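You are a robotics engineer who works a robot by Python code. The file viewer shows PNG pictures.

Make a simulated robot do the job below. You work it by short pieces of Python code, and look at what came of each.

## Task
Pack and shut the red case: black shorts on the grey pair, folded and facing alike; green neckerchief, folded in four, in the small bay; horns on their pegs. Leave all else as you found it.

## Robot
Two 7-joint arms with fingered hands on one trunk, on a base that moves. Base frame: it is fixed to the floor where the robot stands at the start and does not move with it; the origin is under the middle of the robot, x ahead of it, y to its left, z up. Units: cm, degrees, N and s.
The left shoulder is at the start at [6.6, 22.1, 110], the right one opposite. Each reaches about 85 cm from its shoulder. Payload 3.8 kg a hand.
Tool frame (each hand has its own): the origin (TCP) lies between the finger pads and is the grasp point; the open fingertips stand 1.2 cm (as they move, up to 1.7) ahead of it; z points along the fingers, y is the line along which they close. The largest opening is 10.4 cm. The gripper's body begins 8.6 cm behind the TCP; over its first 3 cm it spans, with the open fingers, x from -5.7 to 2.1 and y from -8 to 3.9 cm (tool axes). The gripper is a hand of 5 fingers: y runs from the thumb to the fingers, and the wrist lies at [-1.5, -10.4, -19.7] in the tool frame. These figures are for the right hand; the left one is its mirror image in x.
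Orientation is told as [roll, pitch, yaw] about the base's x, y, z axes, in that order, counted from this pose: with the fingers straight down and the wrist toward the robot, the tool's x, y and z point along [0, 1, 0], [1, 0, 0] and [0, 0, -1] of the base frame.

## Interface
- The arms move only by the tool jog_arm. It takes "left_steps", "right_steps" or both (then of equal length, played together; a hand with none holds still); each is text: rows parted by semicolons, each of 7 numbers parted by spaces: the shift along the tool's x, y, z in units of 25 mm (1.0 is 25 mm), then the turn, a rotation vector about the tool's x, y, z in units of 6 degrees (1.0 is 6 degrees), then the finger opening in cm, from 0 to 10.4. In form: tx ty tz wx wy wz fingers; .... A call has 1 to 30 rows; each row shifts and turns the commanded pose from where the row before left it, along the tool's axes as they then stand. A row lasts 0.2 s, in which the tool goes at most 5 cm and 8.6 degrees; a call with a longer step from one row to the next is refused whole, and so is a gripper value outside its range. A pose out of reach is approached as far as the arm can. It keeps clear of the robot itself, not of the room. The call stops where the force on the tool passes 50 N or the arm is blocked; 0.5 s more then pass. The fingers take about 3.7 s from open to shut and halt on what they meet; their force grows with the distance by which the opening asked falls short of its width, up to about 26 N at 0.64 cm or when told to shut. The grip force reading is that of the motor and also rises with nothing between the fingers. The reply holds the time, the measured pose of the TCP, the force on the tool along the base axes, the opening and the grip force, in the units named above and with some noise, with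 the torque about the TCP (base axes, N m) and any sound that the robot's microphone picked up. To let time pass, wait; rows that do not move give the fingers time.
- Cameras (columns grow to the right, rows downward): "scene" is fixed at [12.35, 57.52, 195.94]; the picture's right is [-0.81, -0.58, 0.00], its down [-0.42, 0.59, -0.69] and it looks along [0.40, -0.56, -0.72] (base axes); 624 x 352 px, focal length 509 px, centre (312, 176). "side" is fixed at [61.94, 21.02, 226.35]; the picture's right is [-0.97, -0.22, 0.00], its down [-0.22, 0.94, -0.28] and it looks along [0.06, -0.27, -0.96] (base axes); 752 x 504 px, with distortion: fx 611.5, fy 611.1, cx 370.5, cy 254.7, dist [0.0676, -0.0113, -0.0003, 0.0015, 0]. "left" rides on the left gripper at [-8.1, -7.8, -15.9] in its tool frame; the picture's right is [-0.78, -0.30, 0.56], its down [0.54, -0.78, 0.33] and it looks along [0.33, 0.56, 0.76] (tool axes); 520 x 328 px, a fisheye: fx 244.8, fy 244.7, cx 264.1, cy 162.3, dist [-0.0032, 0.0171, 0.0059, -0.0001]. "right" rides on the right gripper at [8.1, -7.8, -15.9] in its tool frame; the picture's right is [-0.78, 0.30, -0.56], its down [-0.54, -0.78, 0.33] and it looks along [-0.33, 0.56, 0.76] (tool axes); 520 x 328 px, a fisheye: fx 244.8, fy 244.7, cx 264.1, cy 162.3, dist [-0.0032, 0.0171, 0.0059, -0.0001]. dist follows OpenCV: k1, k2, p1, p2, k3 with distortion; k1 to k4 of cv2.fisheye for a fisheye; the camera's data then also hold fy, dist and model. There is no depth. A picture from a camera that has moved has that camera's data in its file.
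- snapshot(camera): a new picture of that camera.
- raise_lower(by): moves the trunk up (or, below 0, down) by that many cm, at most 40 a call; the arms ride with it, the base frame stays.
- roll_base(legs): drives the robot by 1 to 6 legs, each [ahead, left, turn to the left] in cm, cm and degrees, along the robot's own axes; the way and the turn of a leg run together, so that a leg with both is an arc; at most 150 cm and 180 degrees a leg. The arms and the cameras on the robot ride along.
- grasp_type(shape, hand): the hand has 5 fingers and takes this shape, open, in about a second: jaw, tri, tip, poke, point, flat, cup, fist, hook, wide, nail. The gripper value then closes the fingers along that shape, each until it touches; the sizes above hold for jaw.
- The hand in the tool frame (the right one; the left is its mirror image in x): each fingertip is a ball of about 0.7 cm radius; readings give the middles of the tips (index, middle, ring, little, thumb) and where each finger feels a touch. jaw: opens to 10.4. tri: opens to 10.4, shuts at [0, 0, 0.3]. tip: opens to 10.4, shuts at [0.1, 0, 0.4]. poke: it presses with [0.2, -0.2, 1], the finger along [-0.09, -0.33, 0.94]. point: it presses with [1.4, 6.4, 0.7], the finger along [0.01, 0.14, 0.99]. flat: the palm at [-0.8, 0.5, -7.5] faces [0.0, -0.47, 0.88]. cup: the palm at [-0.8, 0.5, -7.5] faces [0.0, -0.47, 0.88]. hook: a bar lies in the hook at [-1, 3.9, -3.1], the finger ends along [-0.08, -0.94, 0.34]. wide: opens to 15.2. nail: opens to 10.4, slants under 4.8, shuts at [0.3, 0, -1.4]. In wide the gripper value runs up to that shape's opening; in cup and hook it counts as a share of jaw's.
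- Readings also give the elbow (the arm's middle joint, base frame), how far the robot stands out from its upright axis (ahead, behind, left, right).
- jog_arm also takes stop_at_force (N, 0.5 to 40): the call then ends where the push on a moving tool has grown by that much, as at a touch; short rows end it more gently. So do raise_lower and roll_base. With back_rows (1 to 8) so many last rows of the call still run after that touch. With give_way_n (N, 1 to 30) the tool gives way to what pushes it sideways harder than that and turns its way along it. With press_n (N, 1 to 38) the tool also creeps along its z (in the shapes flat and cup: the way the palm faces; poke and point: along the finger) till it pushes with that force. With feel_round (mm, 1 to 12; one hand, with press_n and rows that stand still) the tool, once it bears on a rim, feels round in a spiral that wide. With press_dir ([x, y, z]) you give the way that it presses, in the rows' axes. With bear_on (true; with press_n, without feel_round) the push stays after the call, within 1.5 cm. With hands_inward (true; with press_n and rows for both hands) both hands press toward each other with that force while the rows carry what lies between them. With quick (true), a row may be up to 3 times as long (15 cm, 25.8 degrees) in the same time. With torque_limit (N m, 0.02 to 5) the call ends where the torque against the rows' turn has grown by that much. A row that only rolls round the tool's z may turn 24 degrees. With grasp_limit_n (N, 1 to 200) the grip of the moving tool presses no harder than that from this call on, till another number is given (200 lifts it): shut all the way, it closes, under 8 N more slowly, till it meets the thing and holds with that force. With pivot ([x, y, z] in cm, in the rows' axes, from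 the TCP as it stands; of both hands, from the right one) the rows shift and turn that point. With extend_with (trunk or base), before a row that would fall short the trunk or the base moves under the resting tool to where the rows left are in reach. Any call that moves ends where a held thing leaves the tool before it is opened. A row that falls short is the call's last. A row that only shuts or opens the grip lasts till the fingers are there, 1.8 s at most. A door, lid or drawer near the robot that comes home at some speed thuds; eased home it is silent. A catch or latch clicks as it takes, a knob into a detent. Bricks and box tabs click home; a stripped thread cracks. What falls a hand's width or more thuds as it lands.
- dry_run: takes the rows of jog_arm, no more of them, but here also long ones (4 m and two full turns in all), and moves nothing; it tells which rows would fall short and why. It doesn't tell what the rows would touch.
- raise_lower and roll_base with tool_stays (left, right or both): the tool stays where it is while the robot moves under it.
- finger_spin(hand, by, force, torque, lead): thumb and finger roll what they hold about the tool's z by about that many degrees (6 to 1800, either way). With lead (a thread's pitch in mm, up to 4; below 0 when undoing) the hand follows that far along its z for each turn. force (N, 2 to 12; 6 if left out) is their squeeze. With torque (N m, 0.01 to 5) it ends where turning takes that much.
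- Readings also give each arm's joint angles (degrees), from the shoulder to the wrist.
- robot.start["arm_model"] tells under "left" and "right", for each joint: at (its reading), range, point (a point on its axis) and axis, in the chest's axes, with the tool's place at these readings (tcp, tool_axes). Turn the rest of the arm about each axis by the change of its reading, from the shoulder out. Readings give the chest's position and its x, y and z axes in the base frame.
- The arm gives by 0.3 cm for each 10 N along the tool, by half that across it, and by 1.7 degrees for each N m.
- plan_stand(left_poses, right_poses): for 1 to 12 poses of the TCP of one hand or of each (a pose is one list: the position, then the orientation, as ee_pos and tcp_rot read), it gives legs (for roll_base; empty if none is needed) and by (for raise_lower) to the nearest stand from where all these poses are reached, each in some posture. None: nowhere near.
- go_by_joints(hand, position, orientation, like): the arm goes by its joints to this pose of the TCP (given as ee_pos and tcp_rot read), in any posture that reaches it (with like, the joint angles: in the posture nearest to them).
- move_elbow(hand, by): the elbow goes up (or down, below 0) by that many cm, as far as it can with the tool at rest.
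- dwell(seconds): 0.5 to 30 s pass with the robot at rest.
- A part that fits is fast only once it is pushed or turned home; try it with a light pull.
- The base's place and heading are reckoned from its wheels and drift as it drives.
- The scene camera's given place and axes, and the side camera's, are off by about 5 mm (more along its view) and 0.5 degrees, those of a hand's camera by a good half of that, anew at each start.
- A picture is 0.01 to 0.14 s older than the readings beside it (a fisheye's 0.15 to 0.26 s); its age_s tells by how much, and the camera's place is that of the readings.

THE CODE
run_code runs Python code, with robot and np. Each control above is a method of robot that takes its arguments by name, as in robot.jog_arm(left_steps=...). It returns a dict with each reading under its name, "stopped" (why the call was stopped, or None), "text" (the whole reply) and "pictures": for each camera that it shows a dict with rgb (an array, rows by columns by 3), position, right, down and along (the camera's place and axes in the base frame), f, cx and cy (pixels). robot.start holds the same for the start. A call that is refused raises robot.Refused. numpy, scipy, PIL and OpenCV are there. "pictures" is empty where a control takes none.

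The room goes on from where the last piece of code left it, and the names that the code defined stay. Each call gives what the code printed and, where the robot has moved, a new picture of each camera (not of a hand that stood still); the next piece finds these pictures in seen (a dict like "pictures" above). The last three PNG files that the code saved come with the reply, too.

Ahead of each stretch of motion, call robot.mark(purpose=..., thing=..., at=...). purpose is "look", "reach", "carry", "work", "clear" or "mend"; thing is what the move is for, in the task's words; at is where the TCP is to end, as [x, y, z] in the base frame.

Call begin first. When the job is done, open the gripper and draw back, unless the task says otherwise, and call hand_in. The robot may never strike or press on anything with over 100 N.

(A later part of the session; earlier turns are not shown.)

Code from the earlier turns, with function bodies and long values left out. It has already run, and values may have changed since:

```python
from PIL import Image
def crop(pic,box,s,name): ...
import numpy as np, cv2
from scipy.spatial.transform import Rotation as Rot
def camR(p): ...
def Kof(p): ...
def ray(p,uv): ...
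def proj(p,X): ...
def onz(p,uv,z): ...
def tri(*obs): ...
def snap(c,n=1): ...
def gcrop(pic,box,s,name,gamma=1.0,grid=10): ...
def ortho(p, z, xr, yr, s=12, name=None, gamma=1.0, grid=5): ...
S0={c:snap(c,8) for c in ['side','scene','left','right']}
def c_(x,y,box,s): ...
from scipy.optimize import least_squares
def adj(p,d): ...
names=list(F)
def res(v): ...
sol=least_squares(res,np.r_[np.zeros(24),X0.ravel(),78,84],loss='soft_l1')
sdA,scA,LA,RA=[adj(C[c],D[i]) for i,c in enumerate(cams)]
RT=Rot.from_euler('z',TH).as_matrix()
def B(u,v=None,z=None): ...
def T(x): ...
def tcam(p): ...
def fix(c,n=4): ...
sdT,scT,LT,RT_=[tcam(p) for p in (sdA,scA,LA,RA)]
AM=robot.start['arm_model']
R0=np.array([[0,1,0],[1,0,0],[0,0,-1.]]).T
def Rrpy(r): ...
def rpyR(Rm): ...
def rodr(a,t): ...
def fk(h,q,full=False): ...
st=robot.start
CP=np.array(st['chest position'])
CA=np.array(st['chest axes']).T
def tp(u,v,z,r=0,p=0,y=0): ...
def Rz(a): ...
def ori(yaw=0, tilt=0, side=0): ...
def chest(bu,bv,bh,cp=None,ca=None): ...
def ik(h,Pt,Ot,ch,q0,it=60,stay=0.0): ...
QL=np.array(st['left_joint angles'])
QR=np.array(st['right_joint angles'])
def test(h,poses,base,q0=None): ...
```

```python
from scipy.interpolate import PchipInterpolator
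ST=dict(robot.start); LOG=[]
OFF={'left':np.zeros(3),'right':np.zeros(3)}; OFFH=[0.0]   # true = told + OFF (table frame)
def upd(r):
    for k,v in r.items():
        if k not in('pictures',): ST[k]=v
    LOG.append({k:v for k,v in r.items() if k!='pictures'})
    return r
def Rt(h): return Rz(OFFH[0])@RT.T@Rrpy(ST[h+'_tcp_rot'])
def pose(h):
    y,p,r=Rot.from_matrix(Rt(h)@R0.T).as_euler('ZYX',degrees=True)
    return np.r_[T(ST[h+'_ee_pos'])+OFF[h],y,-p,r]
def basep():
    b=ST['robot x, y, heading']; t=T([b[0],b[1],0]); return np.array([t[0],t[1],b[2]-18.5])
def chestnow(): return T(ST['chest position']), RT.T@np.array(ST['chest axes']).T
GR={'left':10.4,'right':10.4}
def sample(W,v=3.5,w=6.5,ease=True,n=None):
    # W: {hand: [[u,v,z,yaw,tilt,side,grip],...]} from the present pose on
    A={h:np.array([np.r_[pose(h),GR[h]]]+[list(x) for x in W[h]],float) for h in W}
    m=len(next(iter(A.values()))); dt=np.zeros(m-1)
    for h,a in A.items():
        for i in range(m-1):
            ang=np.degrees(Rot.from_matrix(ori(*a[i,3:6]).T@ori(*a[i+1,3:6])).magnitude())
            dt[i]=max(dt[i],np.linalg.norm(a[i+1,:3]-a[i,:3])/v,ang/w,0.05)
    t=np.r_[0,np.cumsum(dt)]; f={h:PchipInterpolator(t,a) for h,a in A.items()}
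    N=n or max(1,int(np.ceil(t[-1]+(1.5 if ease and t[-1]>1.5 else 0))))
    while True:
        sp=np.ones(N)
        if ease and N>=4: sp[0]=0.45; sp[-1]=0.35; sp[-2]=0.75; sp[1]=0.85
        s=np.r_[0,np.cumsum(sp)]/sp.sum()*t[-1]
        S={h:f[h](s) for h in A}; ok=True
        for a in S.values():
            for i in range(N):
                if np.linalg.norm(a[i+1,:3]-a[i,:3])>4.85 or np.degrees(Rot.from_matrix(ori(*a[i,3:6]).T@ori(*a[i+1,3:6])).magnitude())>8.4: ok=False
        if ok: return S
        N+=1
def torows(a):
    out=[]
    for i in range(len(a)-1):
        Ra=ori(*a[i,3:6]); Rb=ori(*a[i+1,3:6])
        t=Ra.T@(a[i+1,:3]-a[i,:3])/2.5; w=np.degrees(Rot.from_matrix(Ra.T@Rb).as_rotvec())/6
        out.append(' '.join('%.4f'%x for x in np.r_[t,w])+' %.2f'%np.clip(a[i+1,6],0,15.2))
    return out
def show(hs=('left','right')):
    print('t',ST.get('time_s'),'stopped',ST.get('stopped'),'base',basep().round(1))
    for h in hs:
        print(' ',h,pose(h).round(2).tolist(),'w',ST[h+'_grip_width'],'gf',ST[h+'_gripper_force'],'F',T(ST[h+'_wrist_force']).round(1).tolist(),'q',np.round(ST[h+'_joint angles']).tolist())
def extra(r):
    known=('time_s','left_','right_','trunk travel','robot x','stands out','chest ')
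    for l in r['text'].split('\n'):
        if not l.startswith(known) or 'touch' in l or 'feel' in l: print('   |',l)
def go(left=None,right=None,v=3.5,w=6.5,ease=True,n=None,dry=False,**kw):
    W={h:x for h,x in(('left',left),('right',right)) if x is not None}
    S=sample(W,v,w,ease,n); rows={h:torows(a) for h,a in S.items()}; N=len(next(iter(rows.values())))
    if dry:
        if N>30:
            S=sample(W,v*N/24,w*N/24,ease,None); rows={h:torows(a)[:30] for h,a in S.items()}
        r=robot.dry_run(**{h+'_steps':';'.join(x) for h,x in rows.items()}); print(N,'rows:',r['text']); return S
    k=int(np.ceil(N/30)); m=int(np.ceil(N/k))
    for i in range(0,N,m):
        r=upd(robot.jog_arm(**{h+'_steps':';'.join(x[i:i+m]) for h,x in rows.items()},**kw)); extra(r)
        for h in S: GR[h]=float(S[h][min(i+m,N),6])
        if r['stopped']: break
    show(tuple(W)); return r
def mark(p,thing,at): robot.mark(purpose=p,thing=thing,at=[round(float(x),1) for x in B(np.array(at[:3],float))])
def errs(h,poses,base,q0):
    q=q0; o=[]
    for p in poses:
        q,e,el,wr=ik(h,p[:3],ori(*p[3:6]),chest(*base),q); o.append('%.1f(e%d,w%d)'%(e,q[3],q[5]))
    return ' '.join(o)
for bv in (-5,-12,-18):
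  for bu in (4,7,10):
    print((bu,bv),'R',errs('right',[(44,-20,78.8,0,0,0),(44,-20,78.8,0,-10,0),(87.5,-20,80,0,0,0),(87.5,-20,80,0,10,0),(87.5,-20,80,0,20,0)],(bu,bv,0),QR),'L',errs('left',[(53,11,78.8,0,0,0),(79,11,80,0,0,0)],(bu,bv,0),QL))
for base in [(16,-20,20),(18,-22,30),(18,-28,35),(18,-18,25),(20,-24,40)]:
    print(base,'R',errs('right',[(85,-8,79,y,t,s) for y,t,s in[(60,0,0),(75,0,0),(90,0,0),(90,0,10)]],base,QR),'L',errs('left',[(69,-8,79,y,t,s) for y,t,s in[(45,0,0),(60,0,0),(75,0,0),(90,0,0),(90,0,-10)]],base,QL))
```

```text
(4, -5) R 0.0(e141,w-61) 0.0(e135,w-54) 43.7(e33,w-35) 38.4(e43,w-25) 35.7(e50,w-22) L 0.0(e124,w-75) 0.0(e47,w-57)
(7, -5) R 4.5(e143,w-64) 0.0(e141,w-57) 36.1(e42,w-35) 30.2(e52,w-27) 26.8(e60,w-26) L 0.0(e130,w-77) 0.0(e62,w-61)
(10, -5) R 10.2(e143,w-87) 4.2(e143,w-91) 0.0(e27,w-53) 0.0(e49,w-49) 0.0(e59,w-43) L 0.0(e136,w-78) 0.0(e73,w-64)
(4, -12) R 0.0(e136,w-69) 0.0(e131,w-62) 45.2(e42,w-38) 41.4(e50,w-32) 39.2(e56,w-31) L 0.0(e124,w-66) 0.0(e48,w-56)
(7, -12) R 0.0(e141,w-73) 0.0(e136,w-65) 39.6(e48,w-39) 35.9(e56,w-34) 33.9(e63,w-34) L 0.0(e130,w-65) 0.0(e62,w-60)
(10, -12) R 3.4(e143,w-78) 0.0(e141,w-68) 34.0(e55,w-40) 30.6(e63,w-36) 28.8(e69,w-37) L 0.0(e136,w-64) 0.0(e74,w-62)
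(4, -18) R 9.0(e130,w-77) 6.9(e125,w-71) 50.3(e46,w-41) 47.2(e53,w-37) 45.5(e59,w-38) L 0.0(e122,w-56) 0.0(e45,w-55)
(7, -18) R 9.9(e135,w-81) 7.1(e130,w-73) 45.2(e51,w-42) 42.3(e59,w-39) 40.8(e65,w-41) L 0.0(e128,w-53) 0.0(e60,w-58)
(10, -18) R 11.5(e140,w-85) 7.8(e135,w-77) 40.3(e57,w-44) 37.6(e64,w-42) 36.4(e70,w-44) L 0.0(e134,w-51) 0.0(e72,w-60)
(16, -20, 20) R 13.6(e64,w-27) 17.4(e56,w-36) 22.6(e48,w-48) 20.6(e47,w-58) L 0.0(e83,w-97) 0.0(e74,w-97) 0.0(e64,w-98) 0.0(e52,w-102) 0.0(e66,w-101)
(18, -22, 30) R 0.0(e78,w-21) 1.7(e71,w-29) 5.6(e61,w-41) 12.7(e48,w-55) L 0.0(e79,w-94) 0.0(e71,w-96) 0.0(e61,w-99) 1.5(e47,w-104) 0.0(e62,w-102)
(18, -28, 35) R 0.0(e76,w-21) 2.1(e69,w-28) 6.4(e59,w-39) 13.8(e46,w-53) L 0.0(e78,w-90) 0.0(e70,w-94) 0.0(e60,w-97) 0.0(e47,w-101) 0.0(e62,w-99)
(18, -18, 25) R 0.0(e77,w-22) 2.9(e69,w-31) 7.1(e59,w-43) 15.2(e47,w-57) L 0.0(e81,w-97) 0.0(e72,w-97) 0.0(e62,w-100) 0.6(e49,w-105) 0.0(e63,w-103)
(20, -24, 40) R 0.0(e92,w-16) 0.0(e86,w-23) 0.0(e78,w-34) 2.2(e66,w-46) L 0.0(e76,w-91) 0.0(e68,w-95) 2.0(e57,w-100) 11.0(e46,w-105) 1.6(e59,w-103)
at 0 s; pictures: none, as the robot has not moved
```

```python
def ik(h,Pt,Ot,ch,q0,multi=True,margin=2):
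    cp,ca=ch; Pc=ca.T@(np.array(Pt)-cp); Oc=ca.T@Ot
    rg=np.radians(np.array(AM[h]['range'])+[margin,-margin]); mid=rg.mean(1); half=(rg[:,1]-rg[:,0])/2
    def f(q):
        P_,O_=fk(h,np.degrees(q)); return np.r_[P_-Pc,20*Rot.from_matrix(O_@Oc.T).as_rotvec(),0.08*((q-mid)/half)**3]
    def J(q):
        P_,O_,pts,axs=fk(h,np.degrees(q),True)
        return np.vstack([np.cross(axs,P_-pts).T,20*axs.T,np.diag(0.24*((q-mid)/half)**2/half)])
    best=None
    for s in [q0]+([QL,[80,25,-72,60,50,-55,40],[90,10,-90,70,90,-60,-60],[60,70,-60,120,40,-70,60]] if multi else []):
        r=least_squares(f,np.clip(np.radians(s),rg[:,0]+1e-3,rg[:,1]-1e-3),J,bounds=(rg[:,0],rg[:,1]),max_nfev=40)
        e=np.linalg.norm(r.fun[:3])+np.linalg.norm(r.fun[3:6])
        if best is None or e<best[1]: best=(np.degrees(r.x),e)
        if e<0.05: break
    q,e=best; P_,O_,pts,axs=fk(h,q,True)
    return q,e,(cp+ca@pts[3]),(cp+ca@pts[5])
for bv in (-5,-12):
  for bu in (5,7,9):
    print((bu,bv),'R',errs('right',[(44,-20,78.8,0,0,0),(44,-20,78.8,0,-10,0),(87.5,-20,80,0,0,0),(87.5,-20,80,0,10,0),(87.5,-20,80,0,20,0)],(bu,bv,0),QR),'L',errs('left',[(53,11,78.8,0,0,0),(79,11,80,0,0,0)],(bu,bv,0),QL))
for base in [(16,-20,20),(18,-22,30),(18,-28,35),(18,-18,25)]:
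    print(base,'R',errs('right',[(85,-8,79,y,t,s) for y,t,s in[(60,0,0),(75,0,0),(90,0,0),(90,0,10)]],base,QR),'L',errs('left',[(69,-8,79,y,t,s) for y,t,s in[(45,0,0),(60,0,0),(75,0,0),(90,0,0),(90,0,-10)]],base,QL))
```

```text
(5, -5) R 0.6(e141,w-79) 0.0(e137,w-80) 4.6(e10,w-38) 1.6(e10,w-30) 0.0(e28,w-27) L 0.0(e126,w-75) 0.0(e53,w-56)
(7, -5) R 2.6(e141,w-80) 0.0(e141,w-81) 2.4(e10,w-40) 0.0(e25,w-37) 0.0(e44,w-35) L 0.0(e130,w-76) 0.0(e62,w-59)
(9, -5) R 4.6(e141,w-83) 1.7(e141,w-81) 0.3(e11,w-45) 0.0(e43,w-44) 0.0(e55,w-39) L 0.0(e134,w-76) 0.0(e70,w-61)
(5, -12) R 0.0(e138,w-97) 0.0(e133,w-97) 5.6(e10,w-38) 2.7(e10,w-31) 0.3(e11,w-25) L 0.0(e126,w-66) 0.0(e53,w-61)
(7, -12) R 0.0(e141,w-98) 0.0(e136,w-99) 3.5(e10,w-41) 0.6(e11,w-34) 0.0(e37,w-35) L 0.0(e130,w-65) 0.0(e62,w-62)
(9, -12) R 1.4(e141,w-97) 0.0(e140,w-87) 1.4(e10,w-44) 0.0(e35,w-43) 0.0(e49,w-42) L 0.0(e134,w-64) 0.0(e70,w-63)
(16, -20, 20) R 0.0(e60,w-58) 0.0(e49,w-61) 0.0(e31,w-69) 2.1(e10,w-74) L 0.0(e83,w-93) 0.0(e74,w-95) 0.0(e64,w-99) 0.0(e52,w-104) 0.0(e66,w-102)
(18, -22, 30) R 0.0(e78,w-54) 0.0(e71,w-58) 0.0(e61,w-66) 0.0(e44,w-74) L 0.0(e79,w-89) 0.0(e71,w-95) 0.0(e61,w-100) 0.5(e50,w-108) 0.0(e62,w-103)
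(18, -28, 35) R 0.0(e76,w-55) 0.0(e68,w-57) 0.0(e58,w-64) 0.0(e41,w-73) L 0.0(e78,w-86) 0.0(e70,w-92) 0.0(e60,w-97) 0.0(e47,w-104) 0.0(e62,w-100)
(18, -18, 25) R 0.0(e77,w-55) 0.0(e69,w-59) 0.0(e58,w-67) 0.0(e40,w-76) L 0.0(e81,w-95) 0.0(e72,w-97) 0.0(e62,w-101) 0.2(e50,w-110) 0.0(e63,w-104)
at 0 s; pictures: none, as the robot has not moved
```

```python
def roll_to(u,v,hd,**kw):
    b=basep(); d=Rz(-b[2])@np.array([u-b[0],v-b[1],0]); th=hd-b[2]
    s=np.sinc(np.radians(th)/2/np.pi); a=Rz(-th/2)@d/s
    r=upd(robot.roll_base(legs=[[round(float(a[0]),2),round(float(a[1]),2),round(float(th),2)]],**kw)); extra(r); show(); return r
mark('reach','black shorts',(43.6,-19.5,79))
r=roll_to(4,-10.5,0)
print(r['text'])
go(left=[[52.8,9.8,83.5,0,0,0,4]],right=[[43.7,-19.5,83.5,0,0,0,4]],dry=True);
```

```text
t 1.6 stopped None base [  4.3 -11.1   0. ]
  left [53.93, -0.35, 92.26, 0.1, -0.4, -0.2] w 10.38 gf 0.1 F [0.1, 0.2, 0.1] q [71.0, 42.0, -54.0, 124.0, 43.0, -98.0, 62.0]
  right [44.72, -39.25, 102.0, -0.0, 0.6, 0.1] w 10.38 gf 0.0 F [-0.6, 0.4, -0.1] q [42.0, 113.0, -11.0, 139.0, 93.0, -60.0, 48.0]
time_s: 1.6
left_ee_pos: [51.25, 16.78, 92.26]
left_tcp_rot: [-0.2, 0.4, 18.6]
left_wrist_force: [0.0, 0.2, 0.1]
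left_wrist_torque: [-0.02, 0.01, 0.01]
left_grip_width: 10.38
left_gripper_force: 0.1
left_shape: jaw
left_fingertips: [[-0.62, 5.84, 0.34], [1.07, 5.87, 0.37], [2.81, 6.03, -0.04], [4.29, 5.75, -1.85], [-0.06, -5.88, 0.2]]
left_joint angles: [70.7, 42.4, -54.5, 123.6, 43.2, -98.3, 62.2]
left_elbow: [20.7, 37.5, 99.72]
right_ee_pos: [54.86, -23.03, 102.0]
right_tcp_rot: [0.1, -0.6, 18.5]
right_wrist_force: [-0.7, 0.2, -0.1]
right_wrist_torque: [-0.02, -0.09, -0.03]
right_grip_width: 10.38
right_gripper_force: 0.0
right_shape: jaw
right_fingertips: [[0.64, 5.77, 0.27], [-1.07, 5.9, 0.36], [-2.83, 5.94, -0.03], [-4.33, 5.68, -1.87], [0.05, -5.9, 0.25]]
right_joint angles: [41.8, 113.4, -11.0, 139.0, 92.7, -60.5, 47.5]
right_elbow: [26.09, -54.58, 121.1]
trunk travel left (down, up): [-18.3, 27.3]
robot x, y, heading: [7.63, -9.16, 18.5]
stands out: [58.0, 37.0, 47.0, 57.0]
chest position: [9.66, -8.13, 110.79]
chest axes: [[0.9311, 0.3093, -0.1935], [-0.3156, 0.9489, -0.0016], [0.1831, 0.0626, 0.9811]]
10 rows: right hand would fall short: row 3, 4, 5, 6, 7, 8 (row 3: joint 4 at its end (1 is at the shoulder); short by 1.7 cm and 0.0 degrees; another posture of the arm reaches the last pose; with extend_with the robot looks for a place from which the rows are in reach)
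left fingertips at the last pose, as now bent (base frame): [[52.8, 27.2, 83.2], [52.3, 28.9, 83.1], [51.9, 30.5, 83.5], [51.1, 31.8, 85.4], [41.5, 24.1, 83.3]]
right fingertips at the last pose, as now bent (base frame): [[53.0, -2.3, 83.2], [53.7, -3.9, 83.1], [54.2, -5.5, 83.5], [54.5, -7.0, 85.4], [42.1, -6.6, 83.3]]
at 2 s; pictures: scene, right, left, side
```

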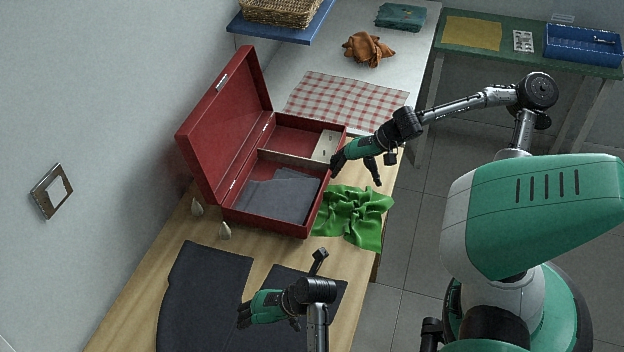

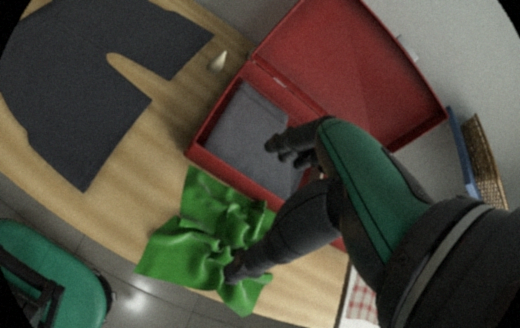

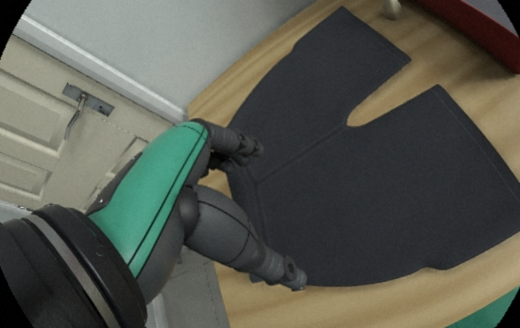

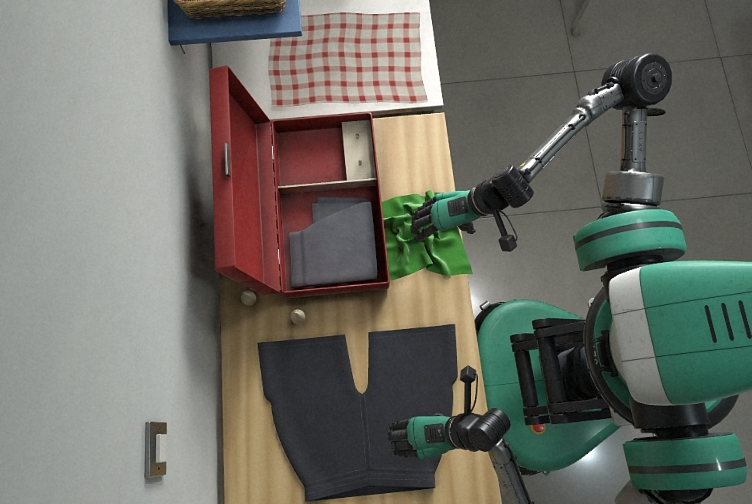

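```python
LM={k:T(x) for k,x in zip(names,sol.x[24:-2].reshape(-1,3))}
def hcam(h,n=3):
    p=tcam(snap(h,n)); p['position']=p['position']+OFF[h]; return p
def overlay(p,pts,box=None,s=2.5,name='a.png',gamma=0.8,grid=20,lines=()):
    box=box or (0,0,p['rgb'].shape[1],p['rgb'].shape[0])
    im=gcrop(p,box,s,None,gamma,grid)
    for X in pts:
        uv=proj(p,X); cv2.drawMarker(im,(int((uv[0]-box[0])*s),int((uv[1]-box[1])*s)),(255,0,255),cv2.MARKER_CROSS,9,1)
    for a,b in lines:
        uv=proj(p,np.linspace(a,b,20)); cv2.polylines(im,[((uv-box[:2])*s).astype(np.int32)],False,(0,255,255),1)
    if name: Image.fromarray(im).save(name)
    return im
L1,R1=hcam('left',6),hcam('right',6)
overlay(L1,LM.values(),(160,0,520,328),3.5,'a.png'); overlay(R1,LM.values(),(0,0,460,328),3,'b.png')
go(left=[[53.5,6,88,0,0,0,6],[52.8,9.8,82.5,0,0,0,4]],right=[[47.5,-27,93,0,0,0,6],[43.7,-19.5,82.5,0,0,0,4]],dry=True);
```

```text
10 rows: every row is in reach
left fingertips at the last pose, as now bent (base frame): [[52.8, 27.2, 82.2], [52.3, 28.9, 82.1], [51.9, 30.5, 82.5], [51.1, 31.8, 84.4], [41.5, 24.1, 82.3]]
right fingertips at the last pose, as now bent (base frame): [[53.1, -2.3, 82.2], [53.7, -3.9, 82.1], [54.2, -5.5, 82.5], [54.5, -7.0, 84.4], [42.2, -6.6, 82.3]]
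at 2 s; pictures: scene, side, a.png, b.png
```

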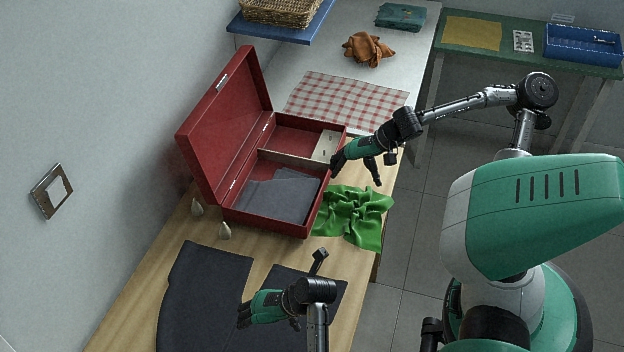

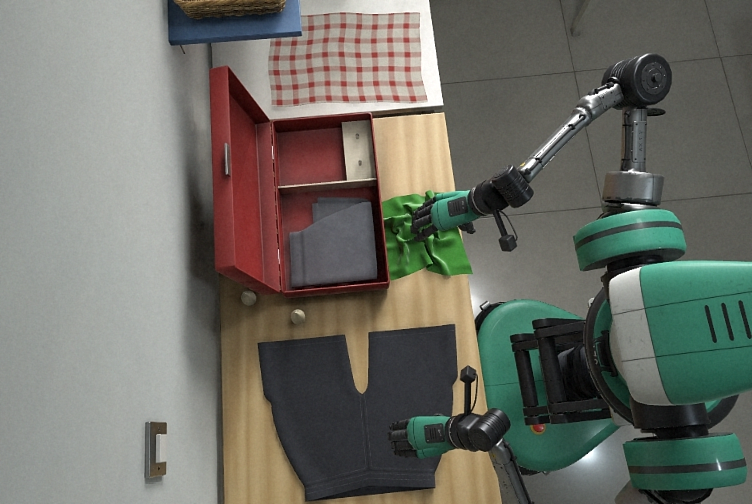

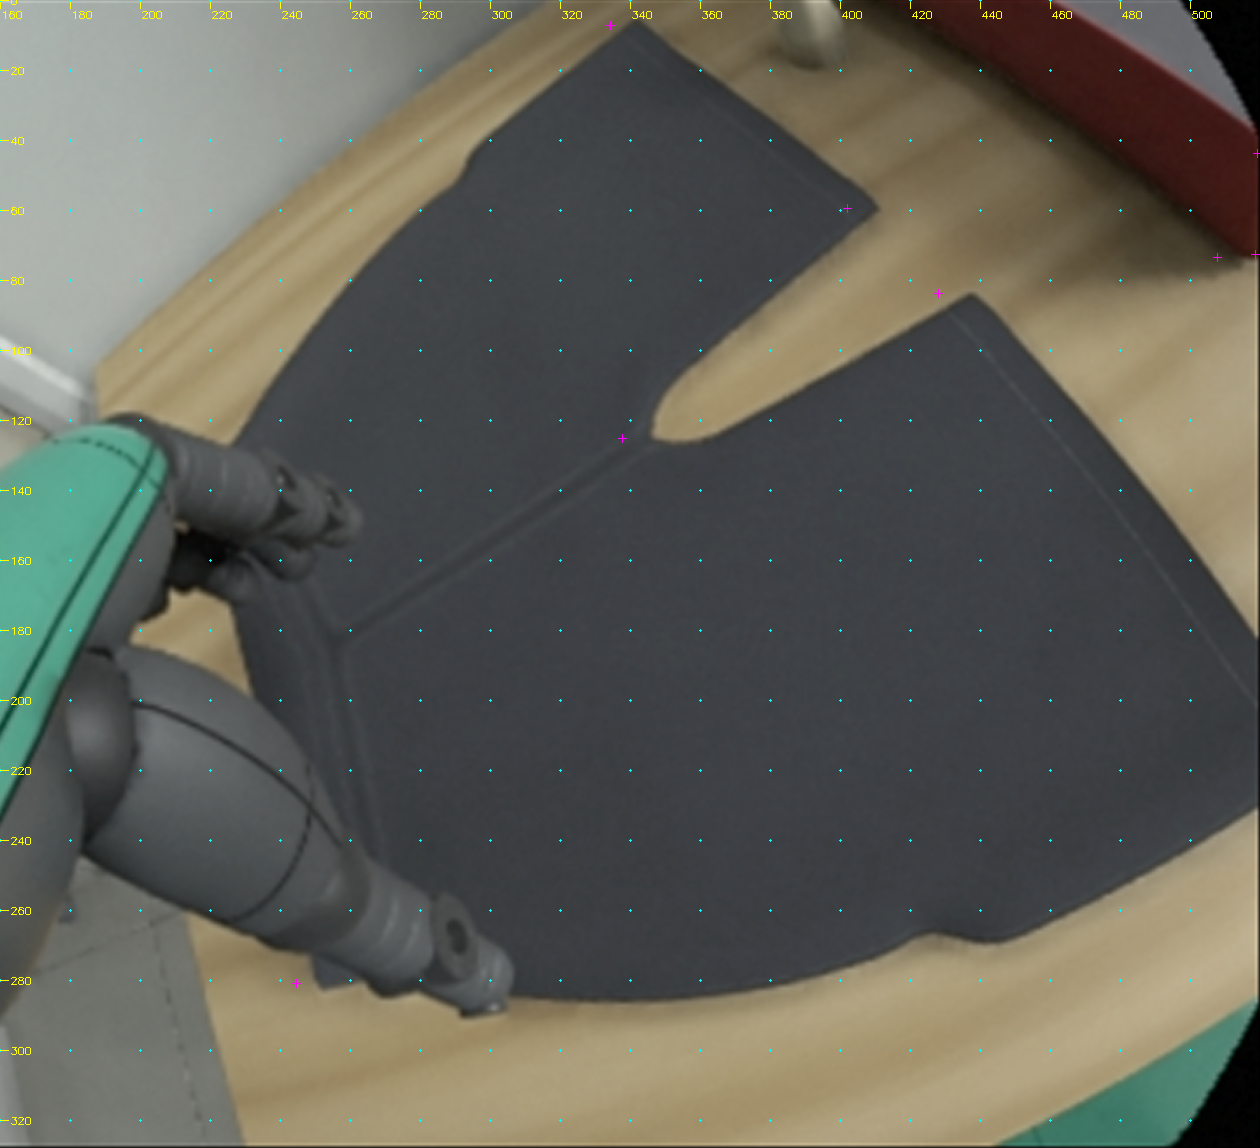

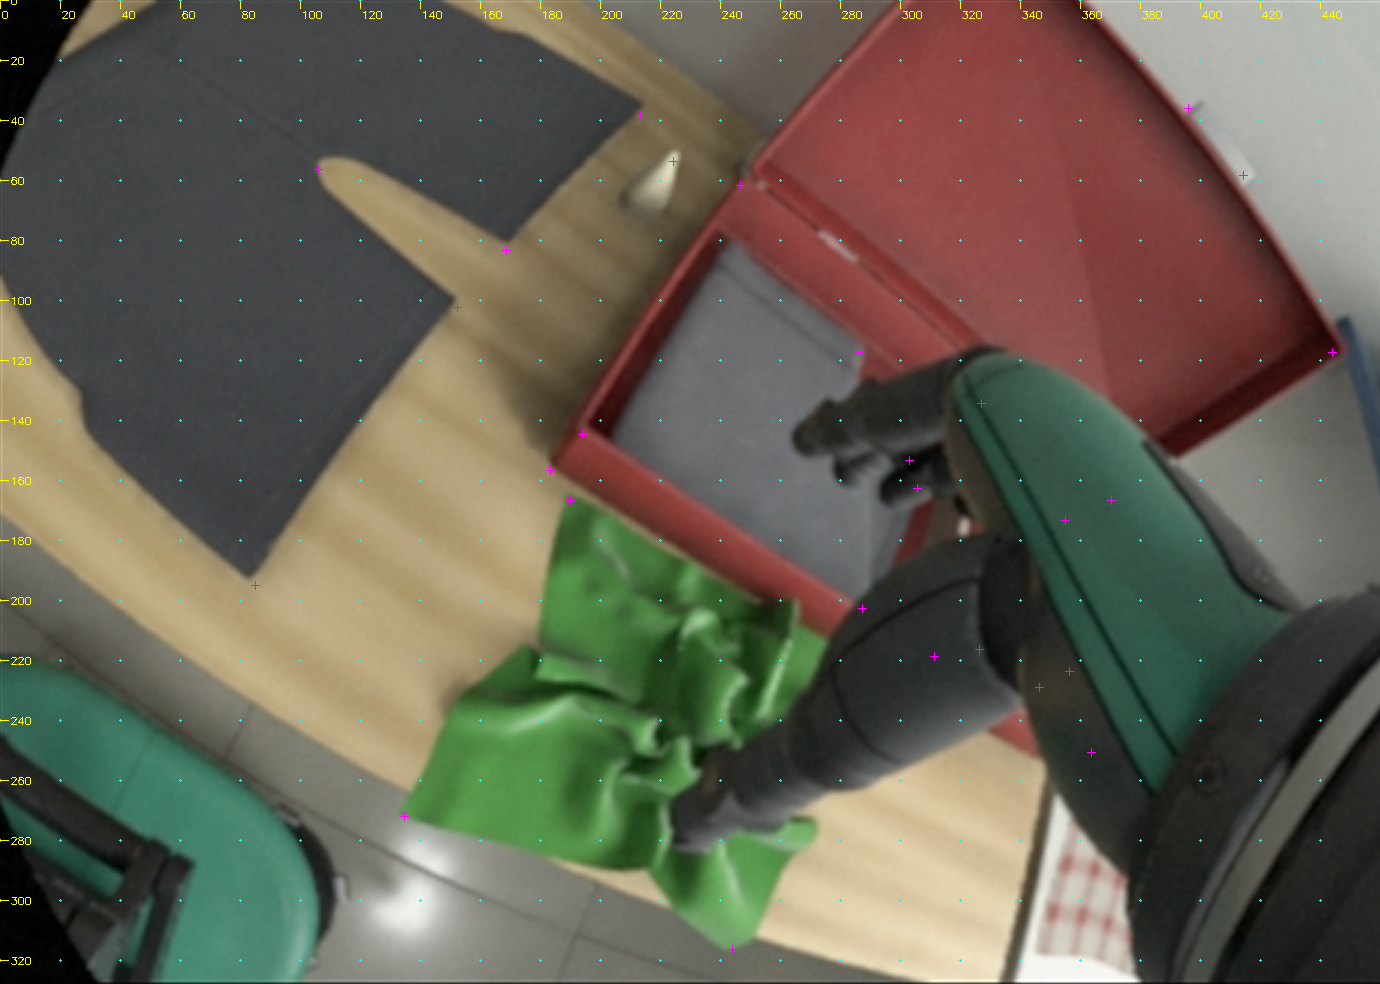

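```python
OFF['left']=np.array([0.4,0.45,0]); OFF['right']=np.array([-0.15,-0.2,0])
go(left=[[53.8,6.3,88,0,0,0,6],[52.8,9.8,82.3,0,0,0,4]],right=[[47.5,-27,93,0,0,0,6],[43.6,-19.5,82.3,0,0,0,4]],v=3.0)
def tips(h): 
    p=pose(h); return p[:3]+np.array(ST[h+'_fingertips'])@Rt(h).T
L1,R1=hcam('left',4),hcam('right',4)
print(ST['left_fingertips'],ST['right_fingertips'])
overlay(L1,list(LM.values())+list(tips('left')),(120,60,420,328),4,'a.png'); overlay(R1,list(LM.values())+list(tips('right')),(100,60,400,328),4,'b.png');
```

```text
| left joints allow a turn about the tool's z of: [220.0, -110.0]
   | right joints allow a turn about the tool's z of: [20.0, -60.0]
t 4.5 stopped None base [  4.4 -11.2   0. ]
  left [52.92, 9.58, 82.26, 0.1, -0.0, 0.0] w 3.96 gf 0.1 F [0.1, -0.0, 0.1] q [53.0, 65.0, -53.0, 128.0, 38.0, -75.0, 60.0]
  right [43.67, -19.66, 82.23, 0.1, -0.0, 0.4] w 3.93 gf 0.1 F [0.2, -0.1, 1.2] q [-52.0, 143.0, 48.0, 140.0, 45.0, -68.0, 115.0]
[[-0.6, 2.72, 0.39], [1.05, 2.7, 0.42], [2.75, 2.83, -0.02], [4.24, 3.06, -1.17], [0.04, -2.69, 0.37]] [[0.66, 2.75, 0.35], [-1.14, 2.71, 0.38], [-2.75, 2.82, -0.01], [-4.28, 3.03, -1.18], [-0.03, -2.8, 0.27]]
at 5 s; pictures: scene, right, left, side, a.png, b.png
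```

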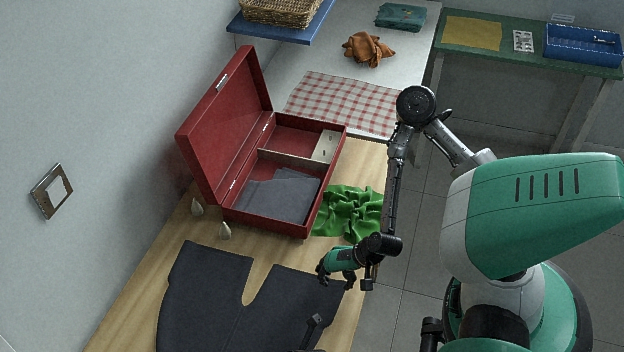

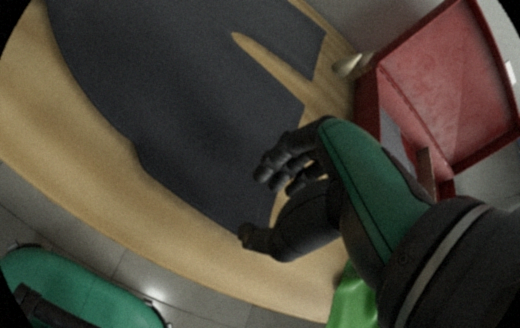

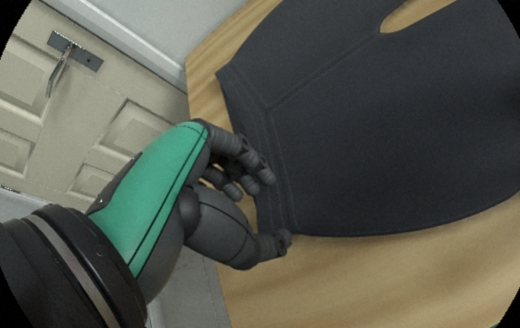

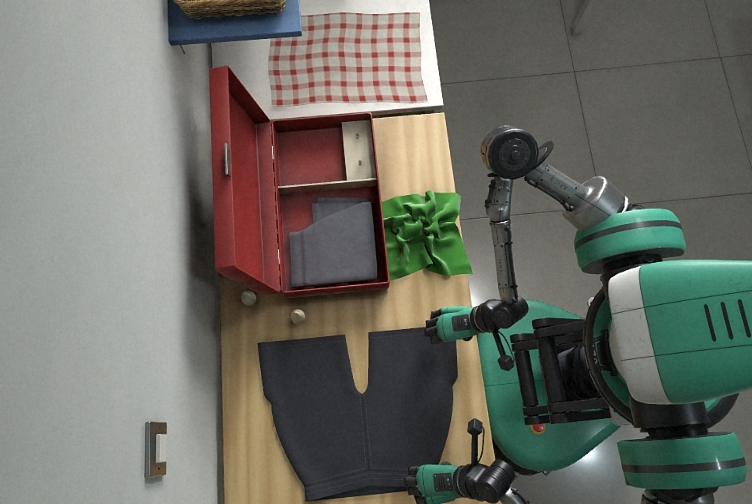

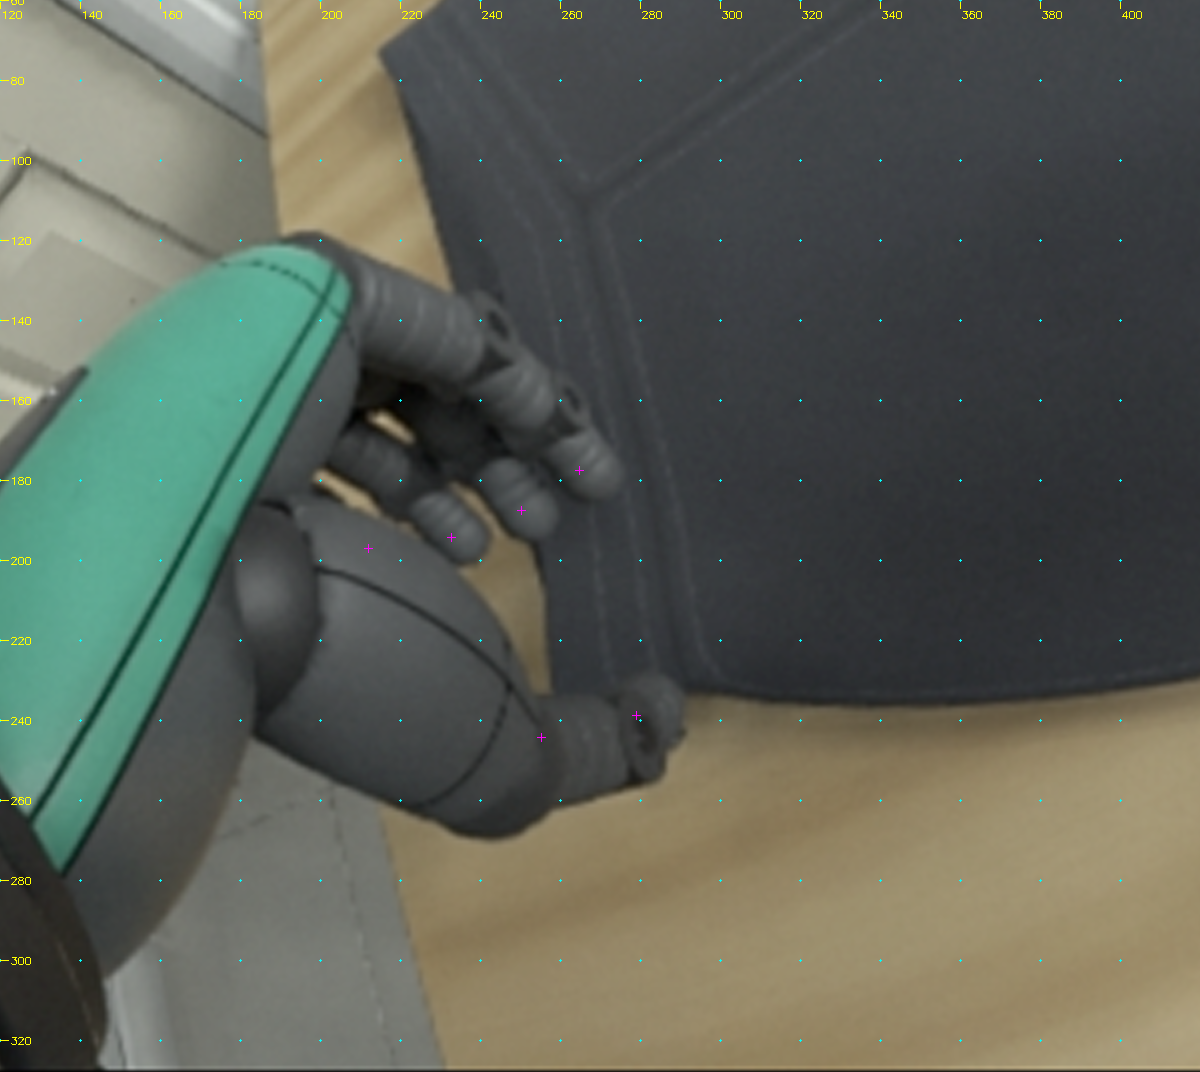

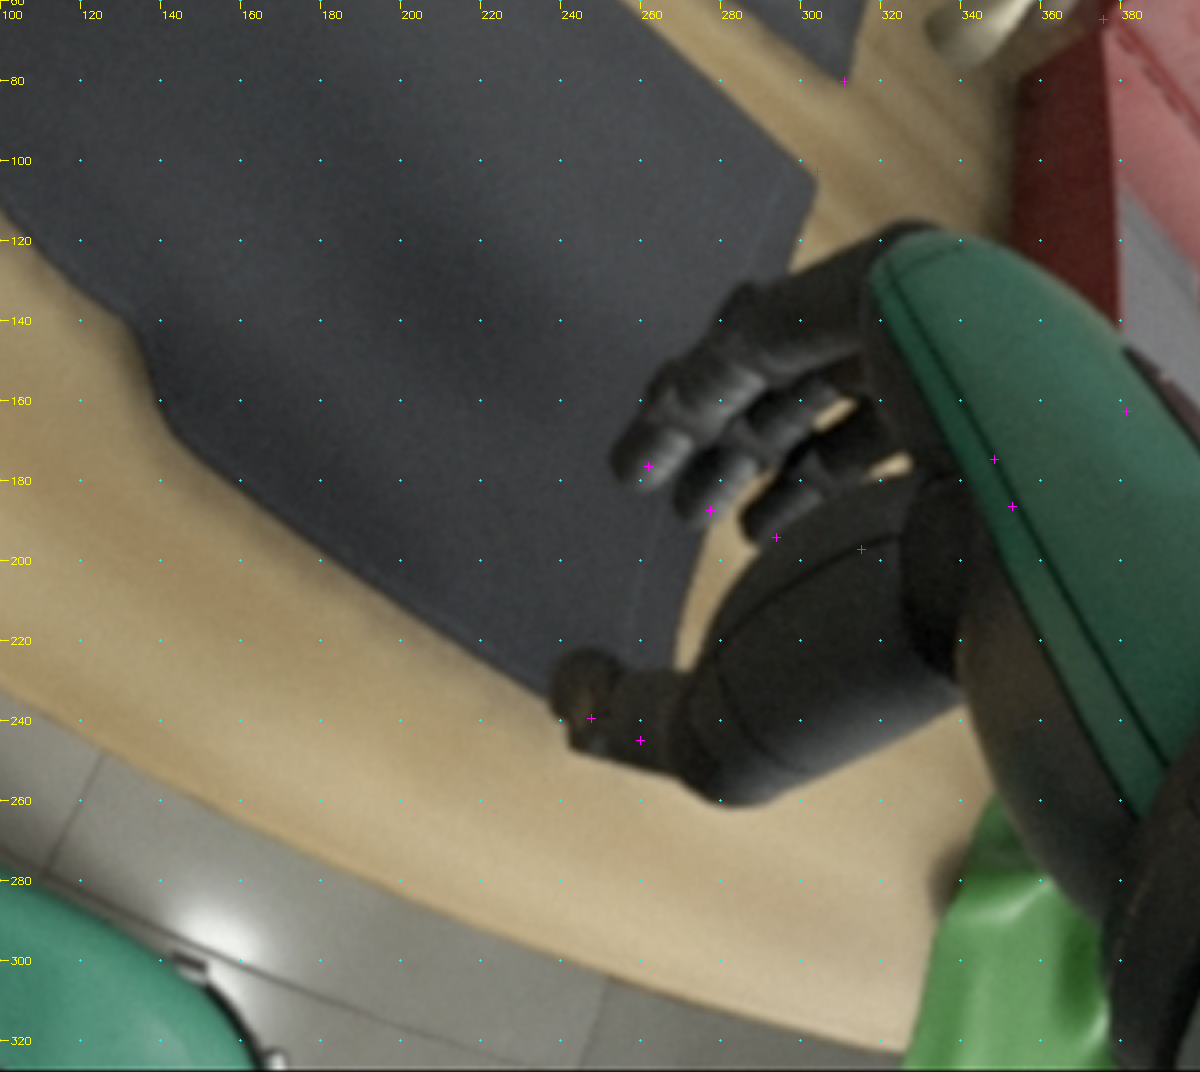

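```python
ch=chestnow(); qn=np.array(ST['right_joint angles'])
print(T(ST['right_elbow']), ch[0])
def jpath(h,q0,q1,n=11):
    for s in np.linspace(0,1,n):
        P_,O_,pts,_=fk(h,q0+(q1-q0)*s,True); ch=chestnow()
        y,p,r=Rot.from_matrix(ch[1]@O_@R0.T).as_euler('ZYX',degrees=True)
        print('%.1f'%s,(ch[0]+ch[1]@P_).round(1),np.round([y,-p,r]),'elb',(ch[0]+ch[1]@pts[3]).round(0),'wr',(ch[0]+ch[1]@pts[5]).round(0))
for z in (82.3,88):
  for seed in ([30,70,-45,138,25,-80,65],[70,65,-70,138,55,-80,65]):
    q,e,el,wr=ik('right',(43.8,-19.3,z),ori(),ch,seed,False); print(z,q.round(0),e,el.round(0))
q,e,el,wr=ik('right',(43.8,-19.3,86),ori(),ch,[60,65,-60,138,45,-80,65],False); print(q.round(0))
jpath('right',qn,q)
go(right=[[52,-19.5,95,0,0,0,4],[62,-19.5,100,0,0,0,4],[74,-19.5,92,0,10,0,4],[77,-19.5,80,0,10,0,4]],dry=True);
```

```text
[ 33.45206677 -48.83828037 119.7       ] [  6.70739526 -10.96491445 110.87      ]
82.3 [ 77.  50. -86. 140.  32. -91.  87.] 0.0032747181389686164 [ 30. -54. 102.]
82.3 [ 86.  50. -94. 140.  35. -88.  92.] 0.0009138428168427434 [ 31. -54. 104.]
88 [ 79.  49. -75. 142.  42. -98.  84.] 0.005217121778648054 [ 31. -53. 103.]
88 [100.  50. -94. 142.  48. -89.  93.] 0.0027210159656521323 [ 32. -54. 110.]
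[ 98.  50. -97. 141.  44. -88.  94.]
0.0 [ 43.8 -19.4  82.3] [ 0. -0.  0.] elb [ 33. -49. 120.] wr [ 33. -21. 102.]
0.1 [ 48.3 -30.5  85.1] [-13.   6.  -5.] elb [ 28. -53. 123.] wr [ 36. -27. 104.]
0.2 [ 49.2 -39.5  87.7] [-25.  10.  -6.] elb [ 22. -57. 123.] wr [ 37. -33. 105.]
0.3 [ 48.1 -45.3  88.6] [-36.  10.  -3.] elb [ 17. -59. 121.] wr [ 37. -38. 106.]
0.4 [ 46.7 -47.1  87.7] [-43.   7.   1.] elb [ 14. -61. 117.] wr [ 36. -40. 106.]
0.5 [ 46.  -45.2  85.9] [-45.   1.   6.] elb [ 13. -62. 113.] wr [ 36. -40. 105.]
0.6 [ 46.1 -40.4  84.6] [-41.  -4.  10.] elb [ 14. -62. 108.] wr [ 36. -38. 104.]
0.7 [ 46.3 -33.9  84.4] [-33.  -7.  13.] elb [ 17. -61. 105.] wr [ 36. -34. 104.]
0.8 [ 46.  -27.3  85. ] [-23.  -7.  13.] elb [ 22. -59. 104.] wr [ 36. -30. 105.]
0.9 [ 44.9 -22.   85.7] [-11.  -4.   9.] elb [ 27. -57. 105.] wr [ 35. -25. 106.]
1.0 [ 43.8 -19.3  86. ] [ 0. -0. -0.] elb [ 32. -54. 109.] wr [ 33. -21. 106.]
17 rows: right hand would fall short: row 11, 12, 13, 14, 15, 16 (row 11: joint 1, 2 at its end (1 is at the shoulder); short by 3.5 cm and 3.0 degrees; another posture of the arm reaches the last pose; with extend_with the robot looks for a place from which the rows are in reach)
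right fingertips at the last pose, as now bent (base frame): [[81.7, 7.6, 80.1], [82.2, 6.0, 80.1], [82.7, 4.5, 80.5], [83.2, 3.0, 81.7], [76.7, 5.3, 79.2]]
at 5 s; pictures: scene, side
```

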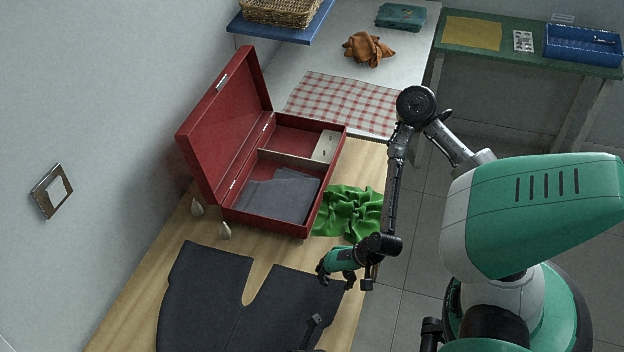

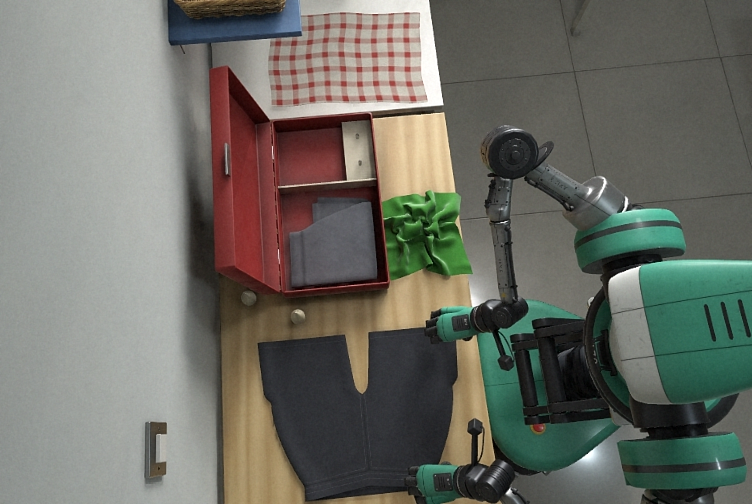

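```python
mark('mend','black shorts',(44,-20,88))
go(right=[[45.5,-22,87,0,0,0,4],[47,-29,92,-10,0,0,4]],v=3)
qn=np.array(ST['right_joint angles']); ch=chestnow()
for tgt in [(45,-24,89,0),(46,-28,91,-5)]:
    q,e,el,wr=ik('right',tgt[:3],ori(tgt[3]),ch,[50,65,-50,138,45,-80,65],False); print(tgt,q.round(0),e)
    jpath('right',qn,q,7)
```

```text
| right joints allow a turn about the tool's z of: [90.0, -240.0]
t 6.8 stopped None base [  4.4 -11.2   0. ]
  right [47.03, -28.93, 92.05, -10.1, 0.2, -0.3] w 3.99 gf 0.1 F [-0.2, 0.4, 0.6] q [-30.0, 122.0, 45.0, 141.0, 65.0, -70.0, 94.0]
(45, -24, 89, 0) [ 88.  60. -80. 142.  49. -88.  80.] 0.81531601429248
0.0 [ 47.2 -28.7  92.1] [-10.   0.  -0.] elb [ 23. -57. 122.] wr [ 37. -28. 112.]
0.2 [ 47.8 -37.6  93.1] [-22.   3.  -1.] elb [ 17. -60. 120.] wr [ 37. -34. 112.]
0.3 [ 46.9 -41.5  92.2] [-30.   1.   3.] elb [ 14. -62. 116.] wr [ 36. -38. 112.]
0.5 [ 46.4 -40.2  90.4] [-30.  -3.   7.] elb [ 13. -62. 111.] wr [ 36. -39. 110.]
0.7 [ 46.4 -35.1  89.1] [-24.  -5.   9.] elb [ 16. -62. 106.] wr [ 37. -36. 109.]
0.8 [ 46.2 -28.7  88.9] [-13.  -4.   8.] elb [ 21. -60. 105.] wr [ 37. -31. 109.]
1.0 [ 45.4 -23.9  89. ] [-0. -1. -0.] elb [ 27. -57. 107.] wr [ 35. -25. 109.]
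(46, -28, 91, -5) [ 91.  68. -78. 142.  54. -87.  78.] 0.6888918697241142
0.0 [ 47.2 -28.7  92.1] [-10.   0.  -0.] elb [ 23. -57. 122.] wr [ 37. -28. 112.]
0.2 [ 47.9 -37.4  93.5] [-22.   3.  -1.] elb [ 18. -60. 121.] wr [ 37. -34. 113.]
0.3 [ 47.  -41.7  93.3] [-29.   2.   1.] elb [ 14. -61. 117.] wr [ 36. -38. 113.]
0.5 [ 46.4 -41.4  92. ] [-30.  -1.   5.] elb [ 13. -62. 113.] wr [ 36. -39. 112.]
0.7 [ 46.5 -37.5  91. ] [-25.  -3.   8.] elb [ 15. -62. 109.] wr [ 36. -37. 111.]
0.8 [ 46.6 -32.2  90.7] [-16.  -3.   7.] elb [ 19. -61. 107.] wr [ 37. -33. 111.]
1.0 [ 46.3 -27.9  91. ] [-5. -1. -0.] elb [ 24. -59. 108.] wr [ 36. -28. 111.]
at 7 s; pictures: scene, right, side
```

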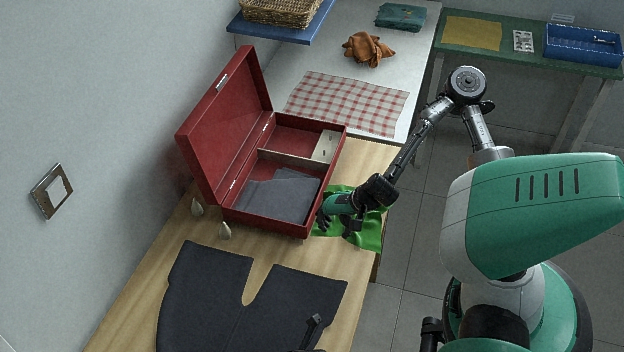

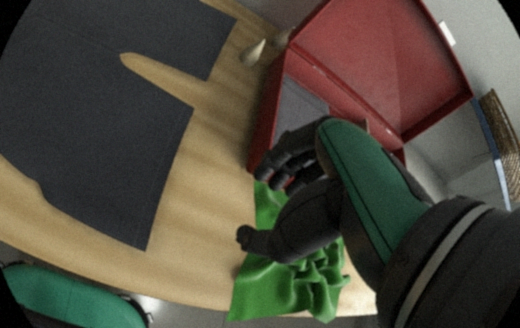

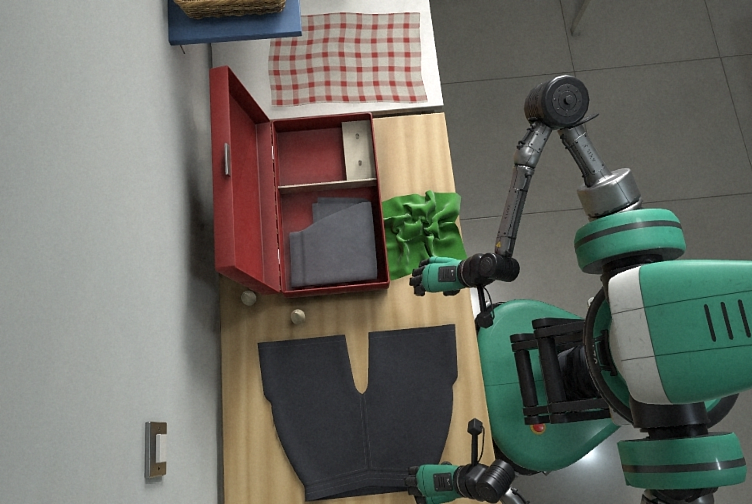

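```python
def gbj(h,p,like):
    pos=B(np.array(p[:3],float)-OFF[h]); rp=rpyR(RT@ori(*p[3:6]))
    r=upd(robot.go_by_joints(hand=h,position=[float(x) for x in pos],orientation=[float(x) for x in rp],like=[float(x) for x in like])); extra(r); show((h,)); return r
q,e,el,wr=ik('right',(46,-21,88),ori(),ch,[55,55,-60,138,38,-90,70],False); print(q.round(0),e)
gbj('right',(46,-21,88,0,0,0),[62,53,-63,139,38,-94,74])
print(T(ST['right_elbow']))
go(right=[[43.6,-19.5,82,0,0,0,4],[43.6,-19.5,78.5,0,0,0,4],[48,-19.5,90,0,0,0,0],[62,-19.5,100,0,0,0,0],[74,-19.5,92,0,0,0,0],[77,-19.5,80,0,0,0,0]],dry=True);
```

```text
[ 72.  51. -68. 139.  41. -96.  77.] 0.0012707643195131416
t 10.3 stopped None base [  4.4 -11.2   0. ]
  right [46.06, -20.92, 88.07, -0.1, 0.2, 0.0] w 3.99 gf 0.1 F [0.4, 0.2, 0.5] q [68.0, 49.0, -64.0, 139.0, 38.0, -98.0, 75.0]
[ 29.04174265 -53.47866195  99.81      ]
21 rows: every row is in reach
right fingertips at the last pose, as now bent (base frame): [[81.6, 7.6, 79.4], [82.1, 6.0, 79.4], [82.7, 4.5, 79.8], [83.4, 3.0, 81.0], [76.6, 5.2, 79.5]]
at 10 s; pictures: scene, right, side
```

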